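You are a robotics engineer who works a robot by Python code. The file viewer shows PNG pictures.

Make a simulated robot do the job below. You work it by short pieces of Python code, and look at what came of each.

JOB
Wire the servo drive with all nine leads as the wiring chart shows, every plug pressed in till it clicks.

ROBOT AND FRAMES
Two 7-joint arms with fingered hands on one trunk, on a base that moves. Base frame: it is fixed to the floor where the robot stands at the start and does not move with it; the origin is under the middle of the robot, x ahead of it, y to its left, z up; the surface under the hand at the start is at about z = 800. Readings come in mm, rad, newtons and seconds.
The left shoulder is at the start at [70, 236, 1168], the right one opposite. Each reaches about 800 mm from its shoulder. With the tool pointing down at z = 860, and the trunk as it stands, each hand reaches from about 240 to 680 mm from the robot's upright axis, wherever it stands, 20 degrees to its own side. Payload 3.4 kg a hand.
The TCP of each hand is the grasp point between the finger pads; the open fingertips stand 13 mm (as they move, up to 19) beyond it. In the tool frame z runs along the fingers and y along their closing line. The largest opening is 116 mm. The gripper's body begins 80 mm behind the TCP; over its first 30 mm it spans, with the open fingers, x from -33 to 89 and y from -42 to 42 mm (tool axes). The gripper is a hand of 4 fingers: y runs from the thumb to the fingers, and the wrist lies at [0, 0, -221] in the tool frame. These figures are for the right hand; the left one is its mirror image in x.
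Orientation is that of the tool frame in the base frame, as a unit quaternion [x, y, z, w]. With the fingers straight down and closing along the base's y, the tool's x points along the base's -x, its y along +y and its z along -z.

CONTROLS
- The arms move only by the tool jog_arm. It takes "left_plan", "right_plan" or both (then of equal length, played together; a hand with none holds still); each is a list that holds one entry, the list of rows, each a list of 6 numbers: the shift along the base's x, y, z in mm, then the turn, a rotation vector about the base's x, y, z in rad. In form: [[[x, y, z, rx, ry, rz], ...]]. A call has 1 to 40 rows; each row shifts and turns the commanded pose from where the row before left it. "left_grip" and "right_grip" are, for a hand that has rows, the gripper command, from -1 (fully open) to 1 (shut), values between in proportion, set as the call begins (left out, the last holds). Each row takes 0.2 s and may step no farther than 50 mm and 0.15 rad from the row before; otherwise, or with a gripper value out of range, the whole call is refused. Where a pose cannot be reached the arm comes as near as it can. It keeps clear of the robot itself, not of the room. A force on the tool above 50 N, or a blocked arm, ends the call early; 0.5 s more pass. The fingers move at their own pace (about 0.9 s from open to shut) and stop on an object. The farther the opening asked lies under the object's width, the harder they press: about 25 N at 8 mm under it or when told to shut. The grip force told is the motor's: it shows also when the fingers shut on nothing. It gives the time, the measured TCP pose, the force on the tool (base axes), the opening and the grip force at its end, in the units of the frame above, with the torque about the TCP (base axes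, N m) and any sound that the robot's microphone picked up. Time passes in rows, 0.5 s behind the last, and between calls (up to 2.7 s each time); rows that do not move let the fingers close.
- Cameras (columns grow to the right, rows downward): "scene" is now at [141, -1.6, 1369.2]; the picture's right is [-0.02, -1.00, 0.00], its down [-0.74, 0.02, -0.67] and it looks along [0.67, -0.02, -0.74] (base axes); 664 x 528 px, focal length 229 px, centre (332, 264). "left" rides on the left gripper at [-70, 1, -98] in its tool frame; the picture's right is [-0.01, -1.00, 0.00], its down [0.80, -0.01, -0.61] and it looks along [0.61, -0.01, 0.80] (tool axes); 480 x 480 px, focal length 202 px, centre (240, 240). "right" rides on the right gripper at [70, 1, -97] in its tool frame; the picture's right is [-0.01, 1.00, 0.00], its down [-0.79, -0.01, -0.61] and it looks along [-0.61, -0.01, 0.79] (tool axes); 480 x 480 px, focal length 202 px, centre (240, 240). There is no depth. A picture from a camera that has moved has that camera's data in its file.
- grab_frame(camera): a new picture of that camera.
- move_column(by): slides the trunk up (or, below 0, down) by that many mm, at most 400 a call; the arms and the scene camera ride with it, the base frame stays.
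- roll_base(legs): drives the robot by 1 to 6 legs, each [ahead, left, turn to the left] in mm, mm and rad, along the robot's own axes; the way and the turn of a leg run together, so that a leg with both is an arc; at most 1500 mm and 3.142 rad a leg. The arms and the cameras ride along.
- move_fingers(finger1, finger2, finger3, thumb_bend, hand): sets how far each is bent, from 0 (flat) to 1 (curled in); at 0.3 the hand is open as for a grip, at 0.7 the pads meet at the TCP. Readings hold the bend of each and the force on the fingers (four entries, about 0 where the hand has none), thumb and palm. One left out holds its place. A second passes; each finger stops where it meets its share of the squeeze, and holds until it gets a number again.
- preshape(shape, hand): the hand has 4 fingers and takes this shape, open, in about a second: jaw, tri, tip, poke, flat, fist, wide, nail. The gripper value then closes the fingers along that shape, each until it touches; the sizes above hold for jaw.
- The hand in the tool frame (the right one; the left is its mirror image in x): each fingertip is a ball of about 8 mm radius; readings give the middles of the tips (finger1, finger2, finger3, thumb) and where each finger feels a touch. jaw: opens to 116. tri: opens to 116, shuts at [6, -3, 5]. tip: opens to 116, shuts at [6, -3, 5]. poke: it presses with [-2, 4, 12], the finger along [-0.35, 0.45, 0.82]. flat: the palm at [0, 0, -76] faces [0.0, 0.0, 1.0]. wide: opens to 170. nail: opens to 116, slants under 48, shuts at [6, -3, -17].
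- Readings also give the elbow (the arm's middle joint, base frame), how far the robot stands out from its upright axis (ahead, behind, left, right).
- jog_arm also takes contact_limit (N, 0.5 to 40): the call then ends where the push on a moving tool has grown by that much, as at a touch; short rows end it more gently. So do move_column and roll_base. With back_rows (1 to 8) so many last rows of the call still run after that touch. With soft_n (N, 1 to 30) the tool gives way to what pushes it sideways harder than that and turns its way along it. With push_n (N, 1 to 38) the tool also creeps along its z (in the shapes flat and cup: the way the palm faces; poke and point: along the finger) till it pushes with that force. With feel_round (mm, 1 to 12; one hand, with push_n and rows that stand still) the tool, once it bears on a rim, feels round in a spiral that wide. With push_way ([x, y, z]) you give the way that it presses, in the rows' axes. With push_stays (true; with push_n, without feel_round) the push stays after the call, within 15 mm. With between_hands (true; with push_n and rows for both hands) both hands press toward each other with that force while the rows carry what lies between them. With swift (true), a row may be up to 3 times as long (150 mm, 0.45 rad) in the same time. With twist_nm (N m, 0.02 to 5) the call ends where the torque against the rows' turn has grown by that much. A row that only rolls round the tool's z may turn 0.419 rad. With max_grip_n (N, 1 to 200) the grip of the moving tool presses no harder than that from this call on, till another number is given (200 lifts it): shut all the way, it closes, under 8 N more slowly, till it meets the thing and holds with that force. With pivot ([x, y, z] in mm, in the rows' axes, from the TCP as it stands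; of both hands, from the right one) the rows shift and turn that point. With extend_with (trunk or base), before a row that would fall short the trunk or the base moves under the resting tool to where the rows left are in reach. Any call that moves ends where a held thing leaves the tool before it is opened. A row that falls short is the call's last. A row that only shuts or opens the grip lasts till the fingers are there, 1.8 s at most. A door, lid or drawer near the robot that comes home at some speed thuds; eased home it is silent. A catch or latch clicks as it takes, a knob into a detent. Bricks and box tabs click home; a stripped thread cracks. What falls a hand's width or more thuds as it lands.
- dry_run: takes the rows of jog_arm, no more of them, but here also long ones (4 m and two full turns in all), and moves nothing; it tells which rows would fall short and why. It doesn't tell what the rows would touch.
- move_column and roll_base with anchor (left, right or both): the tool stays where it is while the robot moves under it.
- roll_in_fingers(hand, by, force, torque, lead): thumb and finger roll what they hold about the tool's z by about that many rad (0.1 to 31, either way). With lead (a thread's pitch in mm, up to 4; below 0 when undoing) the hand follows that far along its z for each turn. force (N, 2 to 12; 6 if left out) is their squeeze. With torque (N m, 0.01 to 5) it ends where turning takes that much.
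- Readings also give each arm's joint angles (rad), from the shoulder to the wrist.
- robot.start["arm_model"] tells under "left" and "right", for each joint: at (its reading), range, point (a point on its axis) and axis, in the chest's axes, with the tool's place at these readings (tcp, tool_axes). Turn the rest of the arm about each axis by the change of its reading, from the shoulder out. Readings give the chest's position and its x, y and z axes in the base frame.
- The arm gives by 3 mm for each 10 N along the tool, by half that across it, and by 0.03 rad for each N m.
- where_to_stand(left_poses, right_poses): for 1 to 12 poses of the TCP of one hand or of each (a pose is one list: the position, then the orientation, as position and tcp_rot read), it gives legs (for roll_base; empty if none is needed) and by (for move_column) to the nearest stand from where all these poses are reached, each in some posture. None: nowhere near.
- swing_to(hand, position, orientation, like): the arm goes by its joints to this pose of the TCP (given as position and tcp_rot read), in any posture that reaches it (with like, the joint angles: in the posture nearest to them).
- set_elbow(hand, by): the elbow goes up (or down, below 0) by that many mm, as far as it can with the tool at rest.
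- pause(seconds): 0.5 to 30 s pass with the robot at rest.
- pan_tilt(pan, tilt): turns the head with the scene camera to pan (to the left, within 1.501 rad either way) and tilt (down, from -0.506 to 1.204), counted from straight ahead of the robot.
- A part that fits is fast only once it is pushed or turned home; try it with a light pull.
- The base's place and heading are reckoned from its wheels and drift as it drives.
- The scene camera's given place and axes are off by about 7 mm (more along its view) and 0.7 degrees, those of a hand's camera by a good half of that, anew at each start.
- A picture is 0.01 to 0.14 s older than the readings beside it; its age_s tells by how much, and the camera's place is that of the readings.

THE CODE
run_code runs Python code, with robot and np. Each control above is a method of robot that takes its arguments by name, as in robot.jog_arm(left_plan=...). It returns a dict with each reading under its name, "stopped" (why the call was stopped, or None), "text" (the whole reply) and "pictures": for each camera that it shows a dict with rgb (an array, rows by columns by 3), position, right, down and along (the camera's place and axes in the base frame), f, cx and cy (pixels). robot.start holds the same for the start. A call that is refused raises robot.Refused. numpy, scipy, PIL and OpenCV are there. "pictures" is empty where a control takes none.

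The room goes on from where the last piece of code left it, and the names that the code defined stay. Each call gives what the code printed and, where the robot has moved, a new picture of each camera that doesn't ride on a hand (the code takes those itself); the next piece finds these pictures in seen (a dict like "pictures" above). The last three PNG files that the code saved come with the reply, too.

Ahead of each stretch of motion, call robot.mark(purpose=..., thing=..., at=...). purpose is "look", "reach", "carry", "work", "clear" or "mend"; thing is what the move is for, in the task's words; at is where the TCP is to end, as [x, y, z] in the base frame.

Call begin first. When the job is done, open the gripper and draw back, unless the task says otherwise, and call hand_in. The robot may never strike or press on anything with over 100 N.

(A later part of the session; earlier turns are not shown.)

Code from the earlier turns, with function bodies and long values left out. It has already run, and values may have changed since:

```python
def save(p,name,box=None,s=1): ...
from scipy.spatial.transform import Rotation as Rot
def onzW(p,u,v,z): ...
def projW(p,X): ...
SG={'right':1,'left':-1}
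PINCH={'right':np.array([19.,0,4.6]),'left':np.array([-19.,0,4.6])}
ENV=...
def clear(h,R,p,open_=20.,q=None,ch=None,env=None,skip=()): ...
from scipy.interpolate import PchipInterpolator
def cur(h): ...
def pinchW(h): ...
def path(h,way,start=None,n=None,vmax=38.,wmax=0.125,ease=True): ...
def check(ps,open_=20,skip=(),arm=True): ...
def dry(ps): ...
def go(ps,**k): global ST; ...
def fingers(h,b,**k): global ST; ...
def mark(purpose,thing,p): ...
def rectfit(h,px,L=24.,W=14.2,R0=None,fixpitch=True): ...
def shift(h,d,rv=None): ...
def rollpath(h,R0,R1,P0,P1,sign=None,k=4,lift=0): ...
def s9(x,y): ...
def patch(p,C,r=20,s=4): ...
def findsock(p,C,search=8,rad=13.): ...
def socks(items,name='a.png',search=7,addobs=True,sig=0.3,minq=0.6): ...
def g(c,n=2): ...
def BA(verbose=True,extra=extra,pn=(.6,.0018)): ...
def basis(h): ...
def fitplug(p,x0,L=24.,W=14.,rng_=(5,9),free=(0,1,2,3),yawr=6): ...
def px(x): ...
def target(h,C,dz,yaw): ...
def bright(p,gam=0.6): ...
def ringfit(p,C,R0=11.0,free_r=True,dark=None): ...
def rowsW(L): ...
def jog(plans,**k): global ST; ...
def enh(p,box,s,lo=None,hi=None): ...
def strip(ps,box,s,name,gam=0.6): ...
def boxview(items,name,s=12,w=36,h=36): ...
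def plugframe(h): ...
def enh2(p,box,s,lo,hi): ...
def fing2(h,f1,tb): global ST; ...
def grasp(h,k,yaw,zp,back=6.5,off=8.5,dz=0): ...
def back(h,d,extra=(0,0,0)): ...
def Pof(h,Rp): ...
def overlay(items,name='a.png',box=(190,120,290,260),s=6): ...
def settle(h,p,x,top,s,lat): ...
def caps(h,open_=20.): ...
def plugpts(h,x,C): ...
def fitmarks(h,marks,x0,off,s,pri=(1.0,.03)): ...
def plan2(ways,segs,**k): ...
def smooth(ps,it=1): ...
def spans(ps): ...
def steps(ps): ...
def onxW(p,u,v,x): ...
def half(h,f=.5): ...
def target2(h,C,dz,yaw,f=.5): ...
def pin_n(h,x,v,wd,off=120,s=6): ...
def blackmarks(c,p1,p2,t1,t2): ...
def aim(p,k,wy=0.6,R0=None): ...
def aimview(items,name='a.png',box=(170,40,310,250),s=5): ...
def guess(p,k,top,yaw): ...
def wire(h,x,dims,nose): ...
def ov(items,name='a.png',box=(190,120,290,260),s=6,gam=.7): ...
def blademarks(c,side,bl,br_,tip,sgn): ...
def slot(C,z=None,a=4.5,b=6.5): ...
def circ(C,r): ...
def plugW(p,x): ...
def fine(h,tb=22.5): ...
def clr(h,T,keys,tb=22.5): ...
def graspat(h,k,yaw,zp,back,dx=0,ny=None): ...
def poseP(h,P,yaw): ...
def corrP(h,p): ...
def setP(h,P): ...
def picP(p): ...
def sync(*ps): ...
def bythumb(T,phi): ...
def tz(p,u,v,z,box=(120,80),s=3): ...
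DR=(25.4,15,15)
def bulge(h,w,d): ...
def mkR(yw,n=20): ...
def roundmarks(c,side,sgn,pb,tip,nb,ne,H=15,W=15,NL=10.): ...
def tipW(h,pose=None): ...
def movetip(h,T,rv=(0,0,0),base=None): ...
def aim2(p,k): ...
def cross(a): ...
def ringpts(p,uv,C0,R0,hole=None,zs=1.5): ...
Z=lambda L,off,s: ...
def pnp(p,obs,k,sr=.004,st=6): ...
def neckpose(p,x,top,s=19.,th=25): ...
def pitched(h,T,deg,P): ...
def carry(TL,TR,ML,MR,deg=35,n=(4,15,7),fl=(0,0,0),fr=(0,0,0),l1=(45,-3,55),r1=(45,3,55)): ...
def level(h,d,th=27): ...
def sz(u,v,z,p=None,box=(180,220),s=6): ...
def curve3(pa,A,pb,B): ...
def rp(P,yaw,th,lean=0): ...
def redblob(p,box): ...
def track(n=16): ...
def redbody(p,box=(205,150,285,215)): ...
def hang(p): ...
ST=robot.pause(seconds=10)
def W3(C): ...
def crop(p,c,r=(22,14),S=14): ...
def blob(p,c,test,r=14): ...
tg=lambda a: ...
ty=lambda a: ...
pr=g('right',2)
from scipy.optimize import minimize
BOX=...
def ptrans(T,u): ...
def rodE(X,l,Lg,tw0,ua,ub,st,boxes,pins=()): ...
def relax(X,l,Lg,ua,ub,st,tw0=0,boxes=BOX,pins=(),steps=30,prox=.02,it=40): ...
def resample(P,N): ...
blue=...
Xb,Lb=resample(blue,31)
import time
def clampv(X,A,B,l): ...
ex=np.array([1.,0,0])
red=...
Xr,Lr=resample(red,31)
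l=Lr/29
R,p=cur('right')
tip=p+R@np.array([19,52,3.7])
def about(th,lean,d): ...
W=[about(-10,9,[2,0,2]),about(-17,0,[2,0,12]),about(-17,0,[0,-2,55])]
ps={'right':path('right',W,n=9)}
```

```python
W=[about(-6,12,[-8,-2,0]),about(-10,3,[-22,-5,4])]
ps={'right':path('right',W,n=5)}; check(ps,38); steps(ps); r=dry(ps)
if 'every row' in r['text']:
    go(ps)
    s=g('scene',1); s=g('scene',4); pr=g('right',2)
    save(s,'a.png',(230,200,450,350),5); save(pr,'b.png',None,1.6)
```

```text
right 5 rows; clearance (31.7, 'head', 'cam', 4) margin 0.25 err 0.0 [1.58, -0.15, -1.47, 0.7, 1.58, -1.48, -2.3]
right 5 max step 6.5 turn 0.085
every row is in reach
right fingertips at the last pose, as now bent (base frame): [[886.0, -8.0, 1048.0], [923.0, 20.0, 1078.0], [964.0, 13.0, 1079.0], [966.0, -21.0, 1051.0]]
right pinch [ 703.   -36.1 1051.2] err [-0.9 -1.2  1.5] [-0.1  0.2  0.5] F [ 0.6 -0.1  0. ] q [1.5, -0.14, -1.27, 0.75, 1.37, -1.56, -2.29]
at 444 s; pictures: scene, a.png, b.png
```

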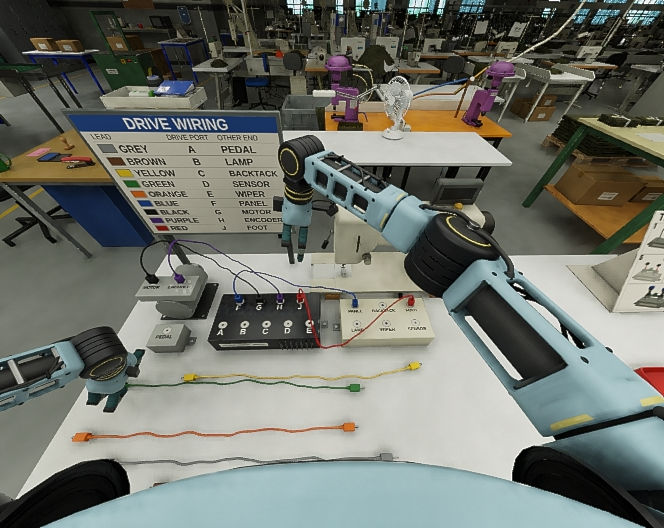

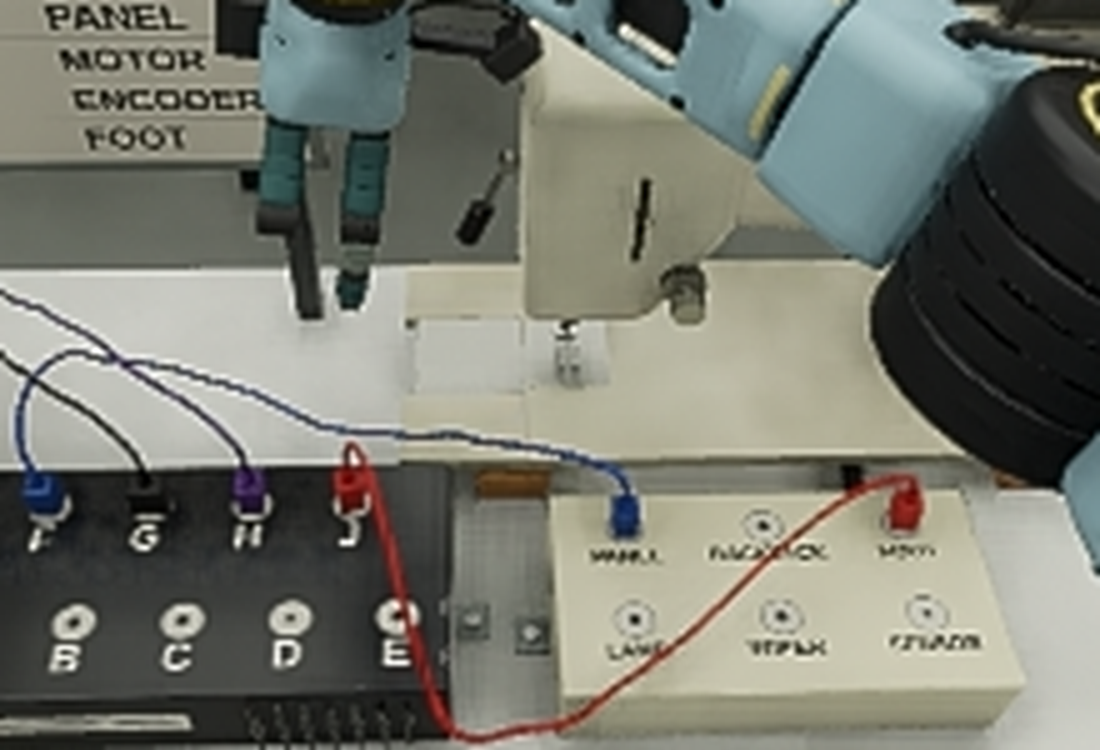

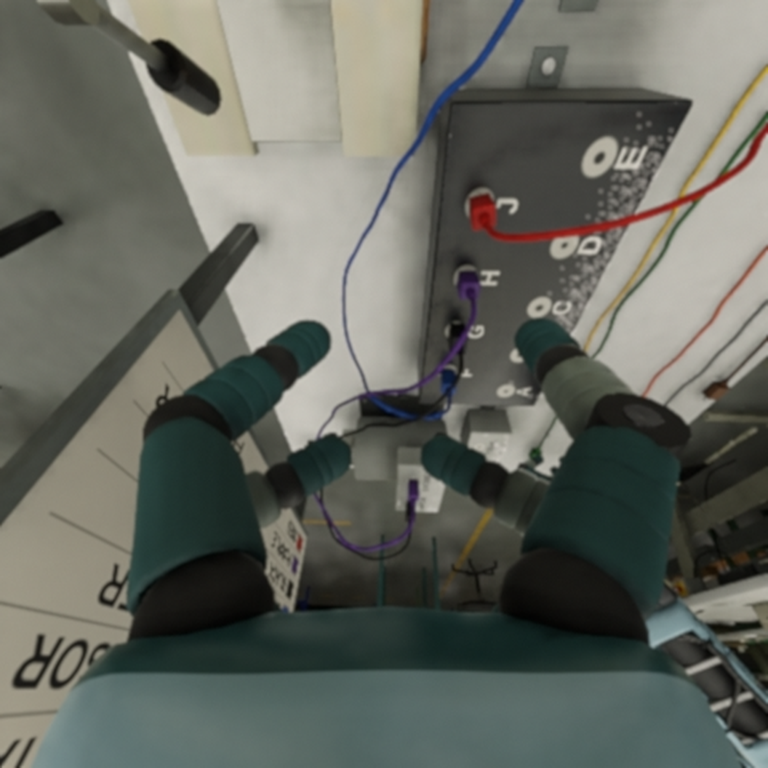

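```python
s=g('scene',6); pr=g('right',3)
save(s,'a.png',(270,270,440,370),6.5); save(pr,'b.png',(260,0,480,200),4)
```

```text
at 444 s; pictures: a.png, b.png
```

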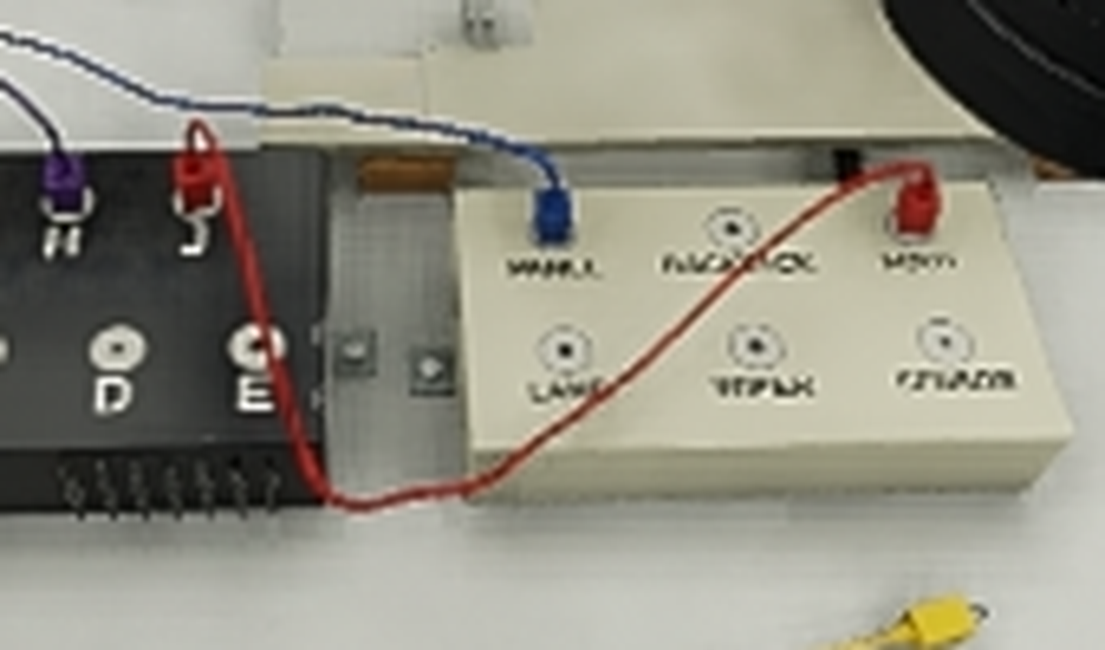

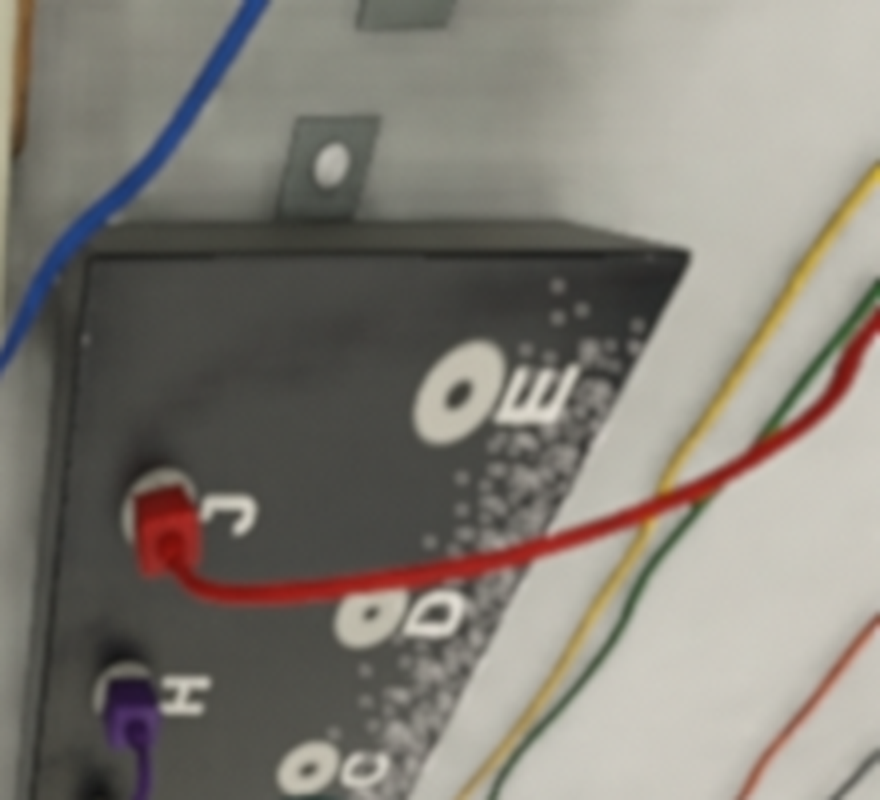

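```python
A=Z([(200,125),(222,175),(240,240),(262,320),(285,400),(308,462),(330,495)],(270,270),6.5)
B=Z([(172,550),(185,580),(215,594),(300,592),(400,578),(520,550),(650,510),(760,455),(830,400),(860,350),(880,322)],(260,0),4)
c=curve3(s,[(u-.3,v-.3) for u,v in A],pr,B)
obs=np.array(Z([(222,175),(240,240),(262,320),(285,400),(308,462),(330,495),(360,508),(420,495),(470,488),(520,458),(580,412),(650,355),(720,290),(790,222),(850,182),(900,166)],(270,270),6.5))
Xm=Xr.copy(); Xm[:,0]=631-(Xr[:,2]-890)*.7; Xm[:,2]=890+(Xr[:,2]-890)*.7
for L_ in (560,583):
 for Lg in (95,110,125):
  for tw in (-2,0,2):
    l=L_/29; X=clampv(Xm,(637,-20.3,895),(625,-357,885),l); st={'a':0}
    X=relax(X,l,Lg,ex,ex,st,tw0=tw,steps=100); uv=projW(s,resample(X,300)[0]); e=np.linalg.norm(obs[:,None]-uv[None],axis=2).min(1)
    print(L_,Lg,tw,'rms px %.1f'%np.sqrt((e**2).mean()),X[4:-2:4].round().astype(int).tolist())
```

```text
[631.6 -27.2 939.4] 0.0
[595.4 -39.9 955.6] 0.3
[566.3 -48.5 953.6] 0.1
[537.1 -57.7 943.2] 0.1
[513.3 -66.4 924. ] 0.2
[497.1 -74.9 903.8] 1.5
[490.8 -83.1 886.9] 16.5
560 95 -2 rms px 14.6 [[601, -43, 940], [542, -86, 921], [498, -139, 886], [480, -212, 875], [499, -281, 900], [551, -328, 930], [617, -355, 912]]
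560 95 0 rms px 11.4 [[598, -34, 941], [533, -68, 924], [491, -121, 888], [483, -196, 875], [508, -264, 898], [558, -314, 929], [617, -353, 912]]
560 95 2 rms px 7.7 [[596, -27, 941], [528, -54, 921], [492, -106, 880], [493, -181, 866], [523, -247, 890], [568, -300, 924], [619, -351, 912]]
560 110 -2 rms px 16.6 [[611, -36, 952], [550, -78, 971], [501, -137, 964], [484, -211, 961], [510, -283, 967], [567, -333, 961], [620, -356, 913]]
560 110 0 rms px 13.3 [[608, -30, 952], [544, -65, 972], [496, -124, 963], [485, -199, 956], [514, -269, 960], [569, -323, 957], [620, -355, 913]]
560 110 2 rms px 9.5 [[607, -25, 952], [539, -52, 970], [492, -110, 956], [488, -186, 945], [521, -254, 950], [573, -311, 953], [620, -353, 913]]
560 125 -2 rms px 24.7 [[617, -33, 956], [565, -75, 994], [521, -137, 1006], [506, -212, 1007], [530, -284, 1000], [580, -335, 973], [621, -356, 914]]
560 125 0 rms px 22.7 [[616, -30, 957], [562, -67, 996], [517, -128, 1006], [505, -203, 1005], [531, -275, 996], [580, -328, 971], [621, -355, 913]]
560 125 2 rms px 18.8 [[614, -25, 957], [556, -56, 995], [511, -116, 1001], [504, -192, 994], [533, -262, 986], [582, -318, 967], [621, -354, 913]]
583 95 -2 rms px 15.2 [[597, -46, 936], [538, -87, 903], [496, -138, 858], [478, -213, 844], [495, -284, 876], [545, -328, 919], [615, -354, 912]]
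583 95 0 rms px 12.7 [[593, -35, 937], [527, -66, 907], [488, -118, 860], [480, -195, 846], [504, -264, 876], [552, -312, 918], [616, -352, 912]]
583 95 2 rms px 9.3 [[591, -26, 938], [523, -49, 908], [488, -100, 859], [490, -177, 843], [520, -245, 873], [563, -297, 916], [617, -350, 912]]
583 110 -2 rms px 14.4 [[606, -35, 952], [539, -75, 964], [486, -134, 950], [468, -211, 945], [497, -284, 955], [559, -334, 958], [619, -356, 914]]
583 110 0 rms px 11.8 [[604, -29, 953], [533, -61, 964], [481, -119, 947], [470, -197, 938], [502, -269, 948], [561, -322, 954], [619, -354, 914]]
583 110 2 rms px 8.6 [[602, -23, 952], [528, -47, 960], [478, -104, 936], [475, -181, 924], [511, -252, 935], [566, -308, 948], [619, -353, 914]]
583 125 -2 rms px 19.9 [[613, -31, 958], [554, -70, 994], [504, -132, 1003], [489, -210, 1003], [517, -284, 997], [574, -335, 974], [621, -356, 915]]
583 125 0 rms px 17.2 [[612, -28, 958], [550, -61, 994], [500, -122, 1000], [487, -201, 997], [518, -274, 991], [573, -327, 971], [621, -355, 915]]
583 125 2 rms px 13.3 [[611, -23, 958], [546, -49, 994], [494, -109, 994], [487, -187, 986], [522, -259, 980], [576, -316, 966], [621, -354, 914]]
at 444 s; pictures: none, as the robot has not moved
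```

```python
best=(1e9,)
for L_ in (545,565):
 for Lg in (95,105,115):
  for tw in (3,4.5,6):
    l=L_/29; X=clampv(Xm,(637,-20.3,895),(625,-357,885),l); st={'a':0}
    X=relax(X,l,Lg,ex,ex,st,tw0=tw,steps=80); XX=resample(X,300)[0]; uv=projW(s,XX); e=np.linalg.norm(obs[:,None]-uv[None],axis=2).min(1); e3=np.linalg.norm(c[:6,None]-XX[None],axis=2).min(1)
    sc=np.sqrt((e**2).mean())+np.sqrt((e3**2).mean())/3
    if sc<best[0]: best=(sc,L_,Lg,tw,X,dict(st))
    print(L_,Lg,tw,'rms px %.1f 3d %.1f'%(np.sqrt((e**2).mean()),np.sqrt((e3**2).mean())),X[4:-2:4].round().astype(int).tolist())
print(best[:4],best[4].round().astype(int).tolist())
```

```text
545 95 3 rms px 5.3 3d 13.5 [[600, -24, 944], [532, -50, 935], [496, -104, 901], [502, -176, 886], [535, -240, 904], [578, -296, 931], [620, -350, 911]]
545 95 4.5 rms px 4.3 3d 15.8 [[600, -21, 944], [532, -43, 935], [500, -98, 898], [513, -168, 882], [549, -231, 901], [588, -289, 928], [622, -349, 911]]
545 95 6 rms px 5.4 3d 21.6 [[598, -20, 942], [532, -41, 924], [508, -95, 880], [530, -163, 863], [568, -223, 886], [601, -281, 920], [623, -348, 911]]
545 105 3 rms px 8.5 3d 28.6 [[608, -23, 951], [541, -49, 965], [498, -106, 947], [500, -179, 935], [534, -245, 941], [581, -304, 948], [621, -352, 912]]
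545 105 4.5 rms px 7.2 3d 25.1 [[607, -20, 951], [539, -43, 962], [499, -100, 939], [508, -171, 924], [546, -235, 932], [589, -296, 944], [622, -351, 912]]
545 105 6 rms px 7.0 3d 19.3 [[606, -19, 949], [537, -39, 954], [502, -95, 923], [519, -165, 905], [560, -226, 918], [598, -288, 937], [623, -350, 912]]
545 115 3 rms px 14.1 3d 46.3 [[612, -23, 954], [551, -51, 983], [507, -110, 978], [506, -183, 967], [539, -251, 965], [584, -309, 958], [622, -353, 912]]
545 115 4.5 rms px 12.1 3d 41.6 [[612, -21, 954], [548, -44, 980], [505, -103, 969], [510, -175, 955], [546, -241, 956], [590, -302, 954], [622, -352, 912]]
545 115 6 rms px 10.8 3d 35.0 [[611, -19, 953], [545, -39, 975], [505, -97, 957], [517, -168, 940], [557, -232, 944], [597, -295, 949], [623, -351, 912]]
565 95 3 rms px 5.9 3d 17.1 [[597, -22, 944], [526, -43, 930], [489, -97, 891], [495, -171, 875], [530, -237, 896], [574, -293, 927], [620, -350, 912]]
565 95 4.5 rms px 4.6 3d 22.4 [[596, -19, 943], [526, -38, 924], [494, -91, 880], [509, -164, 863], [546, -228, 887], [585, -285, 922], [621, -348, 912]]
565 95 6 rms px 6.1 3d 31.4 [[595, -14, 940], [526, -29, 915], [503, -85, 870], [526, -157, 860], [567, -218, 884], [601, -278, 920], [623, -348, 912]]
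565 105 3 rms px 6.1 3d 25.0 [[605, -21, 951], [533, -43, 961], [488, -99, 937], [490, -174, 923], [527, -242, 933], [576, -301, 945], [620, -352, 913]]
565 105 4.5 rms px 4.5 3d 18.7 [[601, -19, 948], [528, -37, 945], [490, -92, 909], [501, -166, 892], [540, -230, 910], [584, -290, 934], [621, -350, 912]]
565 105 6 rms px 5.3 3d 20.4 [[602, -16, 949], [529, -32, 947], [495, -88, 909], [514, -159, 890], [556, -222, 907], [595, -284, 933], [623, -349, 912]]
565 115 3 rms px 9.6 3d 41.8 [[610, -21, 955], [542, -45, 980], [494, -104, 970], [493, -179, 958], [529, -248, 959], [579, -307, 956], [621, -353, 913]]
565 115 4.5 rms px 8.1 3d 38.6 [[610, -18, 955], [541, -37, 978], [494, -95, 962], [500, -170, 946], [539, -237, 950], [586, -299, 953], [622, -352, 913]]
565 115 6 rms px 7.2 3d 31.3 [[609, -16, 954], [538, -32, 971], [495, -89, 946], [508, -162, 928], [551, -227, 935], [594, -290, 946], [623, -351, 913]]
(np.float64(9.611717670091284), 545, 95, 4.5) [[637, -20, 886], [637, -20, 904], [630, -20, 922], [617, -20, 935], [600, -21, 944], [582, -24, 948], [564, -28, 947], [547, -34, 943], [532, -43, 935], [519, -54, 926], [510, -67, 917], [503, -81, 907], [500, -98, 898], [499, -115, 891], [501, -133, 886], [506, -151, 883], [513, -168, 882], [521, -185, 884], [530, -201, 888], [540, -216, 894], [549, -231, 901], [559, -245, 908], [569, -259, 916], [579, -274, 923], [588, -289, 928], [598, -305, 931], [607, -321, 930], [616, -337, 923], [622, -349, 911], [625, -357, 894], [625, -357, 876]]
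at 444 s; pictures: none, as the robot has not moved
```

```python
_,L_,Lg,tw,Xf,stf=best; l=L_/29
def push(i,goal,Lg=Lg,tw=tw,via=None,n=10):
    st=dict(stf); X=relax(Xf,l,Lg,ex,ex,st,tw0=tw,steps=20); P0=X[i].copy()
    for t in np.linspace(0,1,n+1)[1:]:
        P=P0*(1-t)+np.array(goal)*t+np.array([0,0,(via or 0)*np.sin(np.pi*t)])
        X=relax(X,l,Lg,ex,ex,st,tw0=tw,pins=[(i,P,30.)],steps=5)
    Xh=X.copy(); X=relax(X,l,Lg,ex,ex,st,tw0=tw,steps=100); return Xh,X
for i,goal in [(21,(650,-270,960)),(21,(690,-280,940)),(21,(720,-280,920)),(18,(660,-260,1000)),(18,(700,-270,940)),(15,(680,-200,1050)),(15,(700,-260,1000))]:
    Xh,X=push(i,goal,via=30); print(i,goal,'held',Xh[4:-2:5].round().astype(int).tolist(),'\n      free',X[4:-2:4].round().astype(int).tolist())
```

```text
21 (650, -270, 960) held [[598, -30, 941], [540, -91, 915], [572, -173, 898], [631, -234, 937], [649, -315, 966]] 
      free [[598, -23, 941], [535, -50, 920], [527, -105, 874], [567, -166, 861], [611, -220, 887], [631, -281, 925], [627, -349, 911]]
21 (690, -280, 940) held [[601, -39, 940], [558, -110, 913], [602, -185, 890], [670, -243, 917], [673, -322, 954]] 
      free [[603, -39, 942], [558, -89, 919], [574, -143, 873], [630, -190, 861], [677, -239, 888], [673, -300, 929], [631, -352, 912]]
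21 (720, -280, 920) held [[604, -44, 939], [572, -121, 909], [625, -189, 880], [696, -246, 898], [689, -321, 938]] 
      free [[609, -48, 941], [578, -108, 917], [603, -161, 872], [661, -206, 861], [703, -258, 890], [686, -315, 931], [632, -354, 912]]
18 (660, -260, 1000) held [[607, -40, 945], [572, -121, 947], [615, -201, 961], [662, -269, 1002], [646, -351, 983]] 
      free [[608, -46, 941], [574, -104, 917], [598, -157, 872], [656, -202, 861], [699, -254, 890], [684, -312, 931], [631, -354, 912]]
18 (700, -270, 940) held [[612, -51, 940], [596, -138, 921], [649, -211, 909], [703, -275, 947], [667, -347, 972]] 
      free [[625, -61, 935], [620, -126, 901], [649, -176, 854], [698, -229, 846], [727, -286, 883], [696, -333, 929], [632, -356, 912]]
15 (680, -200, 1050) held [[621, -35, 956], [620, -108, 1009], [667, -183, 1041], [672, -273, 1039], [640, -338, 984]] 
      free [[641, -43, 955], [663, -108, 981], [700, -173, 975], [733, -240, 974], [728, -313, 983], [673, -359, 970], [628, -359, 913]]
15 (700, -260, 1000) held [[634, -58, 944], [650, -148, 963], [688, -230, 988], [692, -314, 1023], [636, -367, 986]] 
      free [[647, -60, 938], [674, -126, 918], [710, -181, 881], [745, -246, 871], [748, -312, 901], [698, -352, 936], [632, -358, 912]]
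at 444 s; pictures: none, as the robot has not moved
```

```python
_rodE=rodE
SPH=[None]
def rodE(X,l,Lg,tw0,ua,ub,st,boxes,pins=()):
    en,G=_rodE(X,l,Lg,tw0,ua,ub,st,boxes,pins)
    if SPH[0] is not None:
        C,rad=SPH[0]; kc=Lg**3/l**3*1.0
        for t in (0,.33,.67):
            Q=X[:-1]*(1-t)+X[1:]*t; D=Q[:,None]-C[None]; d=np.linalg.norm(D,axis=2); pen=np.maximum(0,rad[None]+2-d)
            if pen.any():
                en+=.5*kc*(pen**2).sum(); f=-(kc*pen/d)[...,None]*D; f=f.sum(1); G[:-1]+=f*(1-t); G[1:]+=f*t
    return en,G
POST=np.array([[624,-184,z] for z in (865,875,885,895)],float)
def handS(h,T,tb=22.5):
    P,rad,nm=fine(h,tb); B=np.array([[a*SG[h],b,c_] for a in (-15,15) for b in (-24,0,24) for c_ in (-95,-115)]+[[70*SG[h],0,-100]],float)
    return np.vstack([P,B])@T[0].T+T[1],np.r_[rad,np.full(len(B)-1,19.),14.]
def sweep(h,poses,X,st,Lg,tw,tb=22.5,sub=6,l=l):
    st=dict(st); prev=poses[0]
    for T in poses[1:]:
        for Ti in path(h,[T],start=prev,n=sub,ease=False):
            C,rad=handS(h,Ti,tb); SPH[0]=(np.vstack([C,POST]),np.r_[rad,[8.]*4]); X=relax(X,l,Lg,ex,ex,st,tw0=tw,steps=2,it=25,prox=.05)
        prev=T
    Xh=X.copy(); SPH[0]=(POST,np.full(4,8.)); X=relax(X,l,Lg,ex,ex,st,tw0=tw,steps=60); SPH[0]=None; return Xh,X
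def rp2(P,yaw,lean,th=0):
    R=Rot.from_rotvec([0,0,np.radians(yaw)]).as_matrix()@rp([0,0,0],-90,th,lean)[0]; return R,np.array(P,float)-R@PINCH['right']
t0=time.time()
for lean,z,xe in ((35,884,700),(50,884,715)):
    W=[rp2([478,-225,z],-15,lean),rp2([540,-250,z],-15,lean),rp2([600,-274,z],-10,lean),rp2([650,-286,z],-5,lean),rp2([xe,-292,z],0,lean)]
    print([clear('right',w[0],w[1],38) for w in W])
    Xh,X=sweep('right',W,Xf,stf,Lg,tw,tb=27,sub=12); print(lean,round(time.time()-t0),'held',Xh[4:-2:4].round().astype(int).tolist(),'\n      free',X[4:-2:4].round().astype(int).tolist())
```

```text
[(36.9, 'mach', 'tip'), (1.1, 'mach', 'tip'), (1.0, 'mach', 'tip'), (1.0, 'mach', 'tip'), (-6.2, 'head', 'spare')]
35 6 held [[603, -45, 937], [573, -107, 916], [600, -171, 891], [658, -219, 889], [719, -261, 901], [705, -323, 917], [637, -353, 908]] 
      free [[612, -51, 940], [583, -115, 920], [600, -172, 877], [655, -219, 859], [704, -267, 884], [690, -321, 929], [632, -355, 912]]
[(43.7, 'mach', 'tip'), (-4.2, 'mach', 'tip'), (-4.2, 'mach', 'tip'), (-4.2, 'mach', 'tip'), (-8.7, 'head', 'tip')]
50 13 held [[599, -28, 941], [538, -62, 922], [530, -119, 878], [573, -177, 867], [627, -221, 894], [648, -282, 928], [629, -349, 911]] 
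      free [[598, -22, 941], [534, -47, 920], [522, -101, 874], [558, -164, 861], [601, -220, 886], [624, -280, 924], [626, -349, 911]]
at 444 s; pictures: none, as the robot has not moved
```

```python
for uv in obs[6:]: print(np.round(uv),[onzW(s,*uv,z)[:2].round().tolist() for z in (865,890,920)])
lean=30
W=[rp2([484,-246,878],-15,lean),rp2([545,-268,875],-12,lean),rp2([600,-286,875],-8,lean),rp2([650,-296,876],-4,lean),rp2([690,-302,878],0,lean)]
E2=dict(ENV); E2['head']=([726,-225,880],[850,-127,1110]); E2['arm']=([730,-560,975],[850,-127,1110]); E2['pillar']=([705,-560,850],[850,-430,1000])
print([clear('right',w[0],w[1],2,env=E2) for w in W])
for Lg_,tw_ in ((95,4.5),(105,4.5),(95,3),(100,6)):
    st=dict(stf); X0=relax(Xf,l,Lg_,ex,ex,st,tw0=tw_,steps=30)
    Xh,X=sweep('right',W,X0,st,Lg_,tw_,tb=8,sub=12); print(Lg_,tw_,'held',Xh[4:-2:4].round().astype(int).tolist(),'\n      free',X[4:-2:4].round().astype(int).tolist())
```

```text
[325. 348.] [[493.0, -96.0], [483.0, -96.0], [472.0, -96.0]]
[335. 346.] [[498.0, -120.0], [488.0, -119.0], [476.0, -118.0]]
[342. 345.] [[501.0, -141.0], [491.0, -139.0], [478.0, -137.0]]
[350. 340.] [[513.0, -162.0], [502.0, -160.0], [490.0, -156.0]]
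[359. 333.] [[533.0, -189.0], [521.0, -186.0], [508.0, -181.0]]
[370. 325.] [[558.0, -223.0], [546.0, -218.0], [531.0, -211.0]]
[381. 315.] [[590.0, -259.0], [576.0, -252.0], [559.0, -244.0]]
[392. 304.] [[625.0, -298.0], [609.0, -289.0], [591.0, -279.0]]
[401. 298.] [[646.0, -331.0], [630.0, -321.0], [611.0, -310.0]]
[408. 296.] [[655.0, -357.0], [639.0, -347.0], [619.0, -333.0]]
[(28.4, 'mach', 'tip'), (3.0, 'mach', 'tip'), (3.0, 'mach', 'tip'), (4.0, 'mach', 'tip'), (12.0, 'knob', 'spare')]
95 4.5 held [[599, -39, 936], [557, -92, 910], [574, -155, 875], [625, -208, 866], [683, -256, 874], [698, -318, 902], [637, -354, 908]] 
      free [[605, -42, 941], [562, -96, 919], [576, -152, 874], [631, -200, 861], [682, -246, 887], [678, -305, 929], [631, -353, 912]]
105 4.5 held [[601, -38, 940], [557, -92, 923], [572, -156, 890], [624, -209, 878], [683, -255, 884], [698, -318, 907], [637, -355, 909]] 
      free [[607, -42, 943], [565, -98, 925], [576, -153, 878], [631, -199, 861], [680, -246, 890], [676, -304, 932], [631, -353, 912]]
95 3 held [[600, -41, 936], [557, -94, 911], [571, -157, 876], [623, -210, 867], [682, -256, 875], [698, -317, 903], [637, -354, 908]] 
      free [[605, -42, 942], [561, -94, 921], [572, -149, 875], [627, -196, 861], [677, -243, 889], [674, -302, 931], [631, -353, 912]]
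100 6 held [[599, -37, 937], [557, -90, 913], [575, -153, 879], [626, -207, 869], [683, -256, 876], [698, -318, 903], [637, -355, 909]] 
      free [[605, -42, 942], [563, -96, 920], [577, -152, 875], [631, -200, 861], [682, -247, 887], [679, -306, 929], [631, -353, 912]]
at 444 s; pictures: none, as the robot has not moved
```

```python
W=[rp2([484,-246,882],-15,lean),rp2([545,-268,878],-12,lean),rp2([600,-286,878],-8,lean),rp2([650,-296,879],-4,lean),rp2([692,-303,880],0,lean)]
A0=[rp([660,-70,1062],-92,-8,10),rp2([560,-170,1030],-8,20),rp2([480,-232,935],-14,28),rp2([472,-242,895],-15,lean)]
p1=path('right',A0+W[:1],n=13,ease=False); p2=path('right',W[1:],start=W[0],n=10,ease=False)
ps=smooth({'right':p1+p2})
ENVs=dict(ENV); ENV.update(E2)
check(ps,2); steps(ps); r=dry(ps)
XX=resample(Xf,120)[0]
for T in ps['right'][:15]:
    C,rad=handS('right',T,8); print(Pof('right',T),round((np.linalg.norm(XX[:,None]-C[None],axis=2)-rad).min(),1),clear('right',T[0],T[1],2))
```

```text
right 25 rows; clearance (6.0, 'mach', 'tip', 17) margin 0.09 err 0.0 [1.21, 0.81, -1.66, 1.74, 0.74, -1.03, -1.94]
right 25 max step 32.1 turn 0.067
every row is in reach
right fingertips at the last pose, as now bent (base frame): [[835.0, -269.0, 852.0], [860.0, -235.0, 888.0], [896.0, -242.0, 908.0], [906.0, -282.0, 892.0]]
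[ 696.9  -40.7 1053.2] 130.9 (38.8, 'head', 'cam')
[ 679.1  -54.7 1058. ] 128.3 (53.7, 'head', 'prox')
[ 656.   -74.3 1060.6] 127.1 (47.5, 'head', 'fing')
[ 633.6  -95.5 1058.4] 128.1 (55.1, 'head', 'fing')
[ 611.9 -117.8 1052.8] 127.4 (65.6, 'head', 'spare')
[ 590.8 -139.7 1044.7] 126.9 (78.3, 'head', 'spare')
[ 570.5 -159.8 1035.1] 128.4 (98.2, 'head', 'spare')
[ 550.4 -177.4 1022.9] 123.0 (110.8, 'lever', 'spare')
[ 529.9 -193.3 1006.4] 104.5 (121.8, 'lever', 'spare')
[ 510.3 -207.8  985.3] 87.6 (115.3, 'mach', 'tip')
[ 493.6 -220.5  961.3] 72.4 (95.6, 'mach', 'tip')
[ 481.5 -230.9  935. ] 62.0 (76.9, 'mach', 'tip')
[ 477.6 -239.   907.7] 52.3 (55.0, 'mach', 'tip')
[ 486.3 -246.2  887.6] 32.8 (33.7, 'mach', 'tip')
[ 504.3 -253.5  880.2] 16.7 (18.4, 'mach', 'tip')
at 444 s; pictures: scene
```

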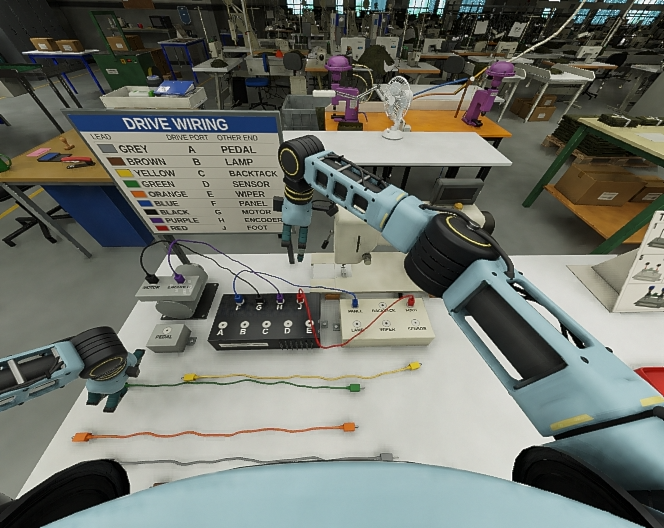

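```python
mark('mend','sweep the red slack back off the free ports',W[-1][1])
fing2('right',0.70,0.70)
go(ps)
s=g('scene',1); s=g('scene',4); pr=g('right',2)
save(s,'a.png',(270,250,460,370),5.5); save(pr,'b.png',None,1.6)
```

```text
right bend [0.65, 0.66, 0.66, 0.7] forces [0.0, 0.0, 0.1, 0.1, 0.1, 0.1] tips [18.7, 14.9, 6.3] [19.4, -8.3, 4.8] F [ 0.1 -0.1 -0.1]
right pinch [ 693.9 -304.8  879. ] err [ 2.  -1.7 -1. ] [ 0.1 -0.1 -0.2] F [-1.9 -0.4  0.2] q [1.36, 0.79, -1.84, 1.75, 0.79, -0.98, -1.84]
at 451 s; pictures: scene, a.png, b.png
```

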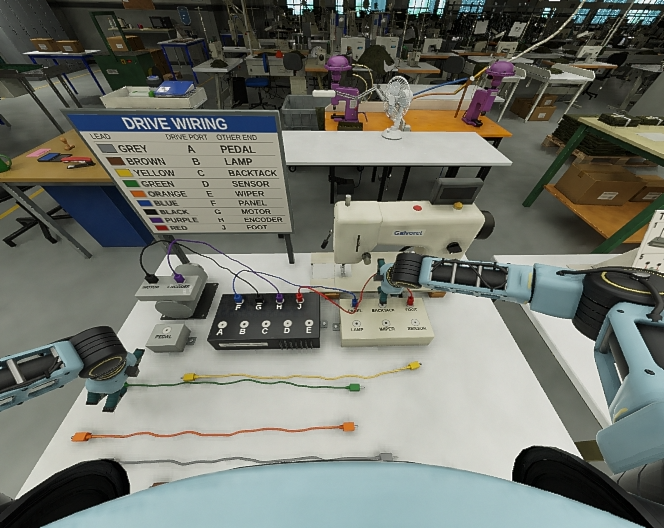

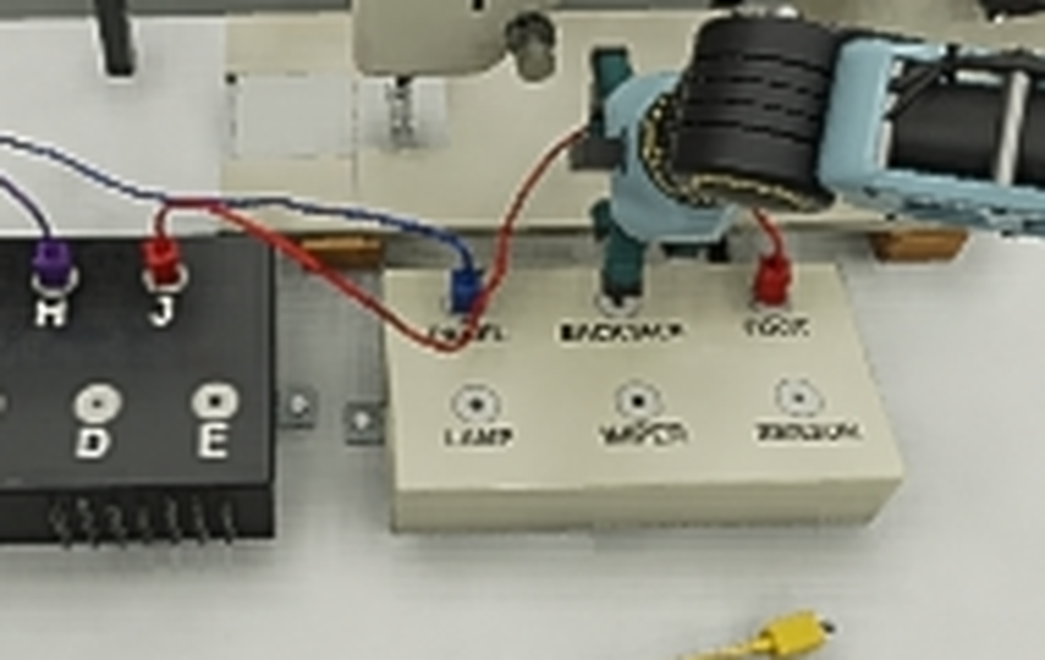

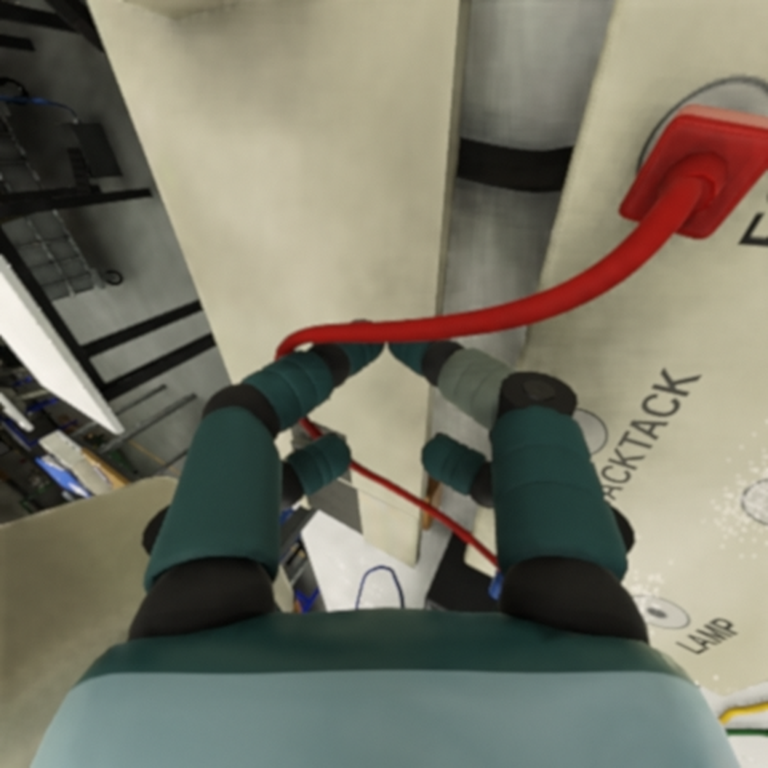

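```python
sync(pr)
HR=poseP('right',[410.7,-165,845],-90)
W=[rp2([650,-298,886],-2,30),rp2([580,-282,900],-3,26,4),rp2([490,-235,902],-2,14,14),rp2([425,-178,874],0,3,23),HR]
ps=smooth({'right':path('right',W,n=13)})
check(ps,10); steps(ps); r=dry(ps)
if 'every row' in r['text']:
    mark('reach','right plug of the green lead',HR[1])
    go(ps); fingers('right',0.6)
    s=g('scene',1); s=g('scene',4); pr=g('right',4)
    save(s,'a.png',(270,250,460,370),5.5); save(pr,'b.png',(170,120,320,320),5)
```

```text
right 15 rows; clearance (11.4, 'arm', 'spare', 0) margin 0.33 err 0.0 [1.33, 0.06, -2.04, 1.8, 1.33, -1.6, -1.29]
right 15 max step 31.0 turn 0.081
every row is in reach
right fingertips at the last pose, as now bent (base frame): [[621.0, -91.0, 843.0], [615.0, -45.0, 848.0], [657.0, -53.0, 847.0], [636.0, -93.0, 844.0]]
right pinch [ 409.2 -163.6  843.6] err [-1.4  1.4 -1.4] [-0.   0.1 -0.3] F [-0.2  0.3  0.3] q [1.13, 0.13, -1.88, 1.8, 1.15, -1.77, -1.34]
right bend [0.6, 0.66, 0.66, 0.6] forces [0.0, 0.0, 0.1, 0.1, 0.0, 0.0] tips [19.5, 22.1, 5.4] [19.2, -22.4, 5.3] open 29.7 grip 0.0
at 455 s; pictures: scene, a.png, b.png
```

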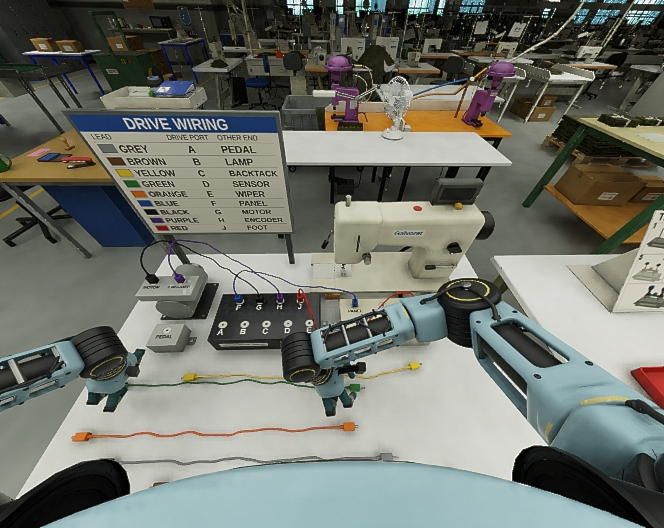

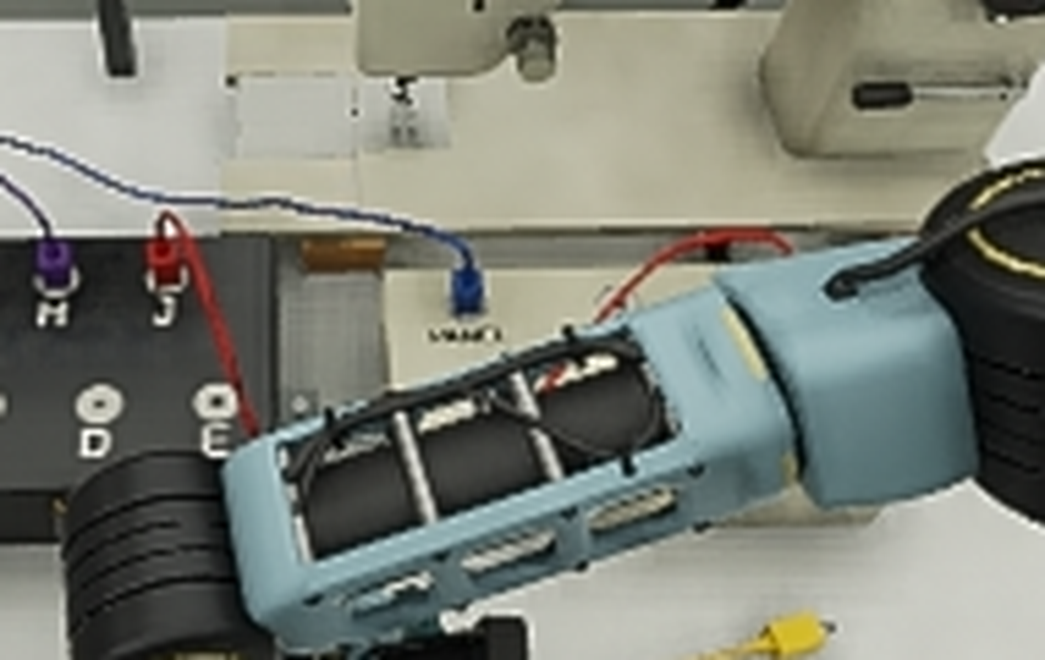

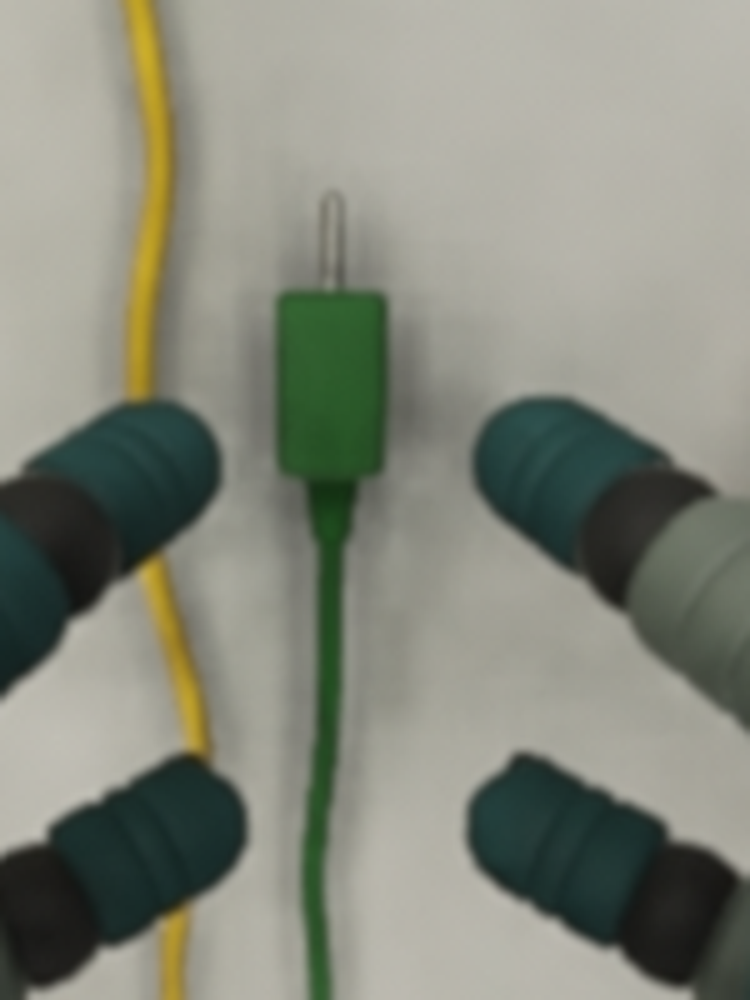

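```python
ENV.update(ENVs); ENV['head']=E2['head']; ENV['arm']=E2['arm']; ENV['pillar']=E2['pillar']
pl=g('left',4)
xl=fitplug(pl,guess(pl,'greenL',815.5,90),L=25.4,W=15,rng_=(8,8)); xr=fitplug(pr,guess(pr,'greenR',815.5,-90),L=25.4,W=15,rng_=(10,8))
print(px(xl),plugW(pl,xl),px(xr),plugW(pr,xr))
xl2=fitplug(pl,guess(pl,'greenL',815.5,90),L=25.4,W=15,rng_=(8,8),free=(0,1,3)); xr2=fitplug(pr,guess(pr,'greenR',815.5,-90),L=25.4,W=15,rng_=(10,8),free=(0,1,3))
print(px(xl2),plugW(pl,xl2),px(xr2),plugW(pr,xr2))
ov([(pl,xl,DR,14),(pr,xr,DR,14)],'a.png',box=(205,140,280,240),s=8)
print(picP(pl),pinchW('left'),picP(pr),pinchW('right'))
```

```text
[s 3.5 lat 1.0 top -26.0 yaw -0.2 pitch 0.0] (array([429.1, 430.2, 817.2]), np.float64(90.10676055570318)) [s 8.8 lat -2.6 top -28.1 yaw 0.9 pitch 0.0] (array([ 411. , -171.6,  815.3]), np.float64(-91.08014080441804))
[s 3.6 lat 1.0 top -27.7 yaw -0.1 pitch 0.0] (array([429.1, 430.3, 815.5]), np.float64(89.97605886929405)) [s 8.8 lat -2.6 top -27.9 yaw 0.7 pitch 0.0] (array([ 411. , -171.6,  815.5]), np.float64(-90.87720596465412))
[427.9 426.9 843.3] [426.9 427.1 843.7] [ 408.6 -162.9  843.4] [ 409.2 -163.4  843.4]
at 455 s; pictures: a.png
```

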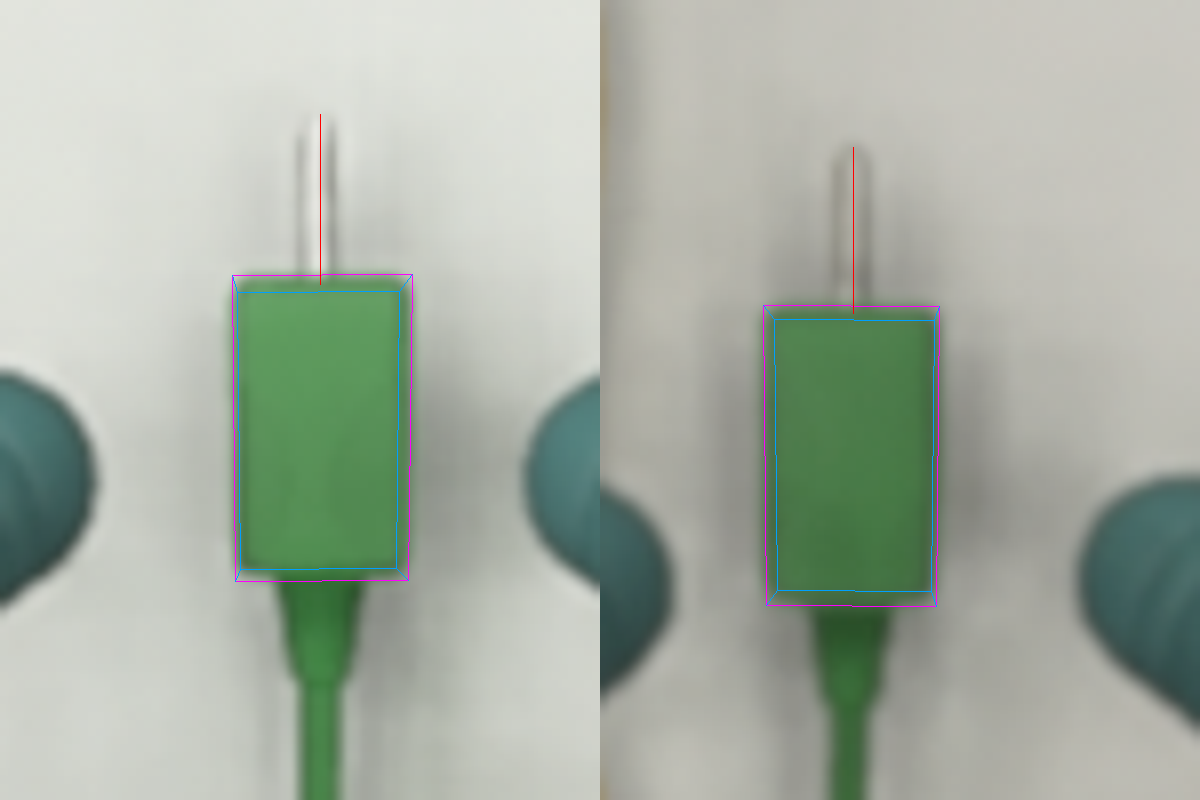

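```python
sync(pl,pr)
TL=neckpose(pl,xl,3.4,s=6.5); TR=neckpose(pr,xr,2.5,s=6.5)
print(Pof('left',TL),Pof('right',TR),clr('left',TL,['ped','pedtab']),clr('right',TR,['mach','drive','fins']))
ps={'left':path('left',[TL],n=4),'right':path('right',[TR],n=4)}
mark('reach','both plugs of the green lead',TL[1])
go(ps)
pl=g('left',1); pl=g('left',3); pr=g('right',3)
xl=fitplug(pl,np.array([6.5,0,3.4,0,0]),L=25.4,W=15,rng_=(3,3)); xr=fitplug(pr,np.array([6.5,0,2.5,0,0]),L=25.4,W=15,rng_=(3,3)); print(px(xl),px(xr),picP(pl),picP(pr),ST['left_finger forces'],ST['right_finger forces'])
ov([(pl,xl,DR,14),(pr,xr,DR,14)],'a.png',box=(195,130,290,240),s=6)
```

```text
[428.8 423.8 814. ] [ 411.3 -165.3  812.8] [(10.9, 'ped', 'sprox'), (48.6, 'pedtab', 'sprox')] [(46.2, 'mach', 'sprox'), (42.7, 'drive', 'sprox'), (54.4, 'fins', 'sprox')]
left pinch [427.  423.3 813.9] err [-1.7 -0.5 -0.1] [0.1 0.  0.2] F [-0.5 -0.4  0.2] q [1.21, 1.54, -2.03, 1.97, 0.76, -1.13, -2.31]
right pinch [ 410.1 -165.4  812.7] err [-1.2 -0.1 -0.1] [-0.2  0.1 -0.1] F [ 0.6  0.4 -0.1] q [1.09, 0.12, -1.92, 1.71, 1.1, -1.71, -1.36]
[s 7.4 lat 0.4 top 3.2 yaw 0.3 pitch 0.0] [s 7.0 lat -0.4 top 4.2 yaw 0.4 pitch 0.0] [427.7 423.6 812.5] [ 410.5 -165.5  811.3] [0.0, 0.0, 0.0, 0.0, 0.0, 0.1] [0.0, 0.0, 0.1, 0.1, 0.1, 0.1]
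at 457 s; pictures: scene, a.png
```

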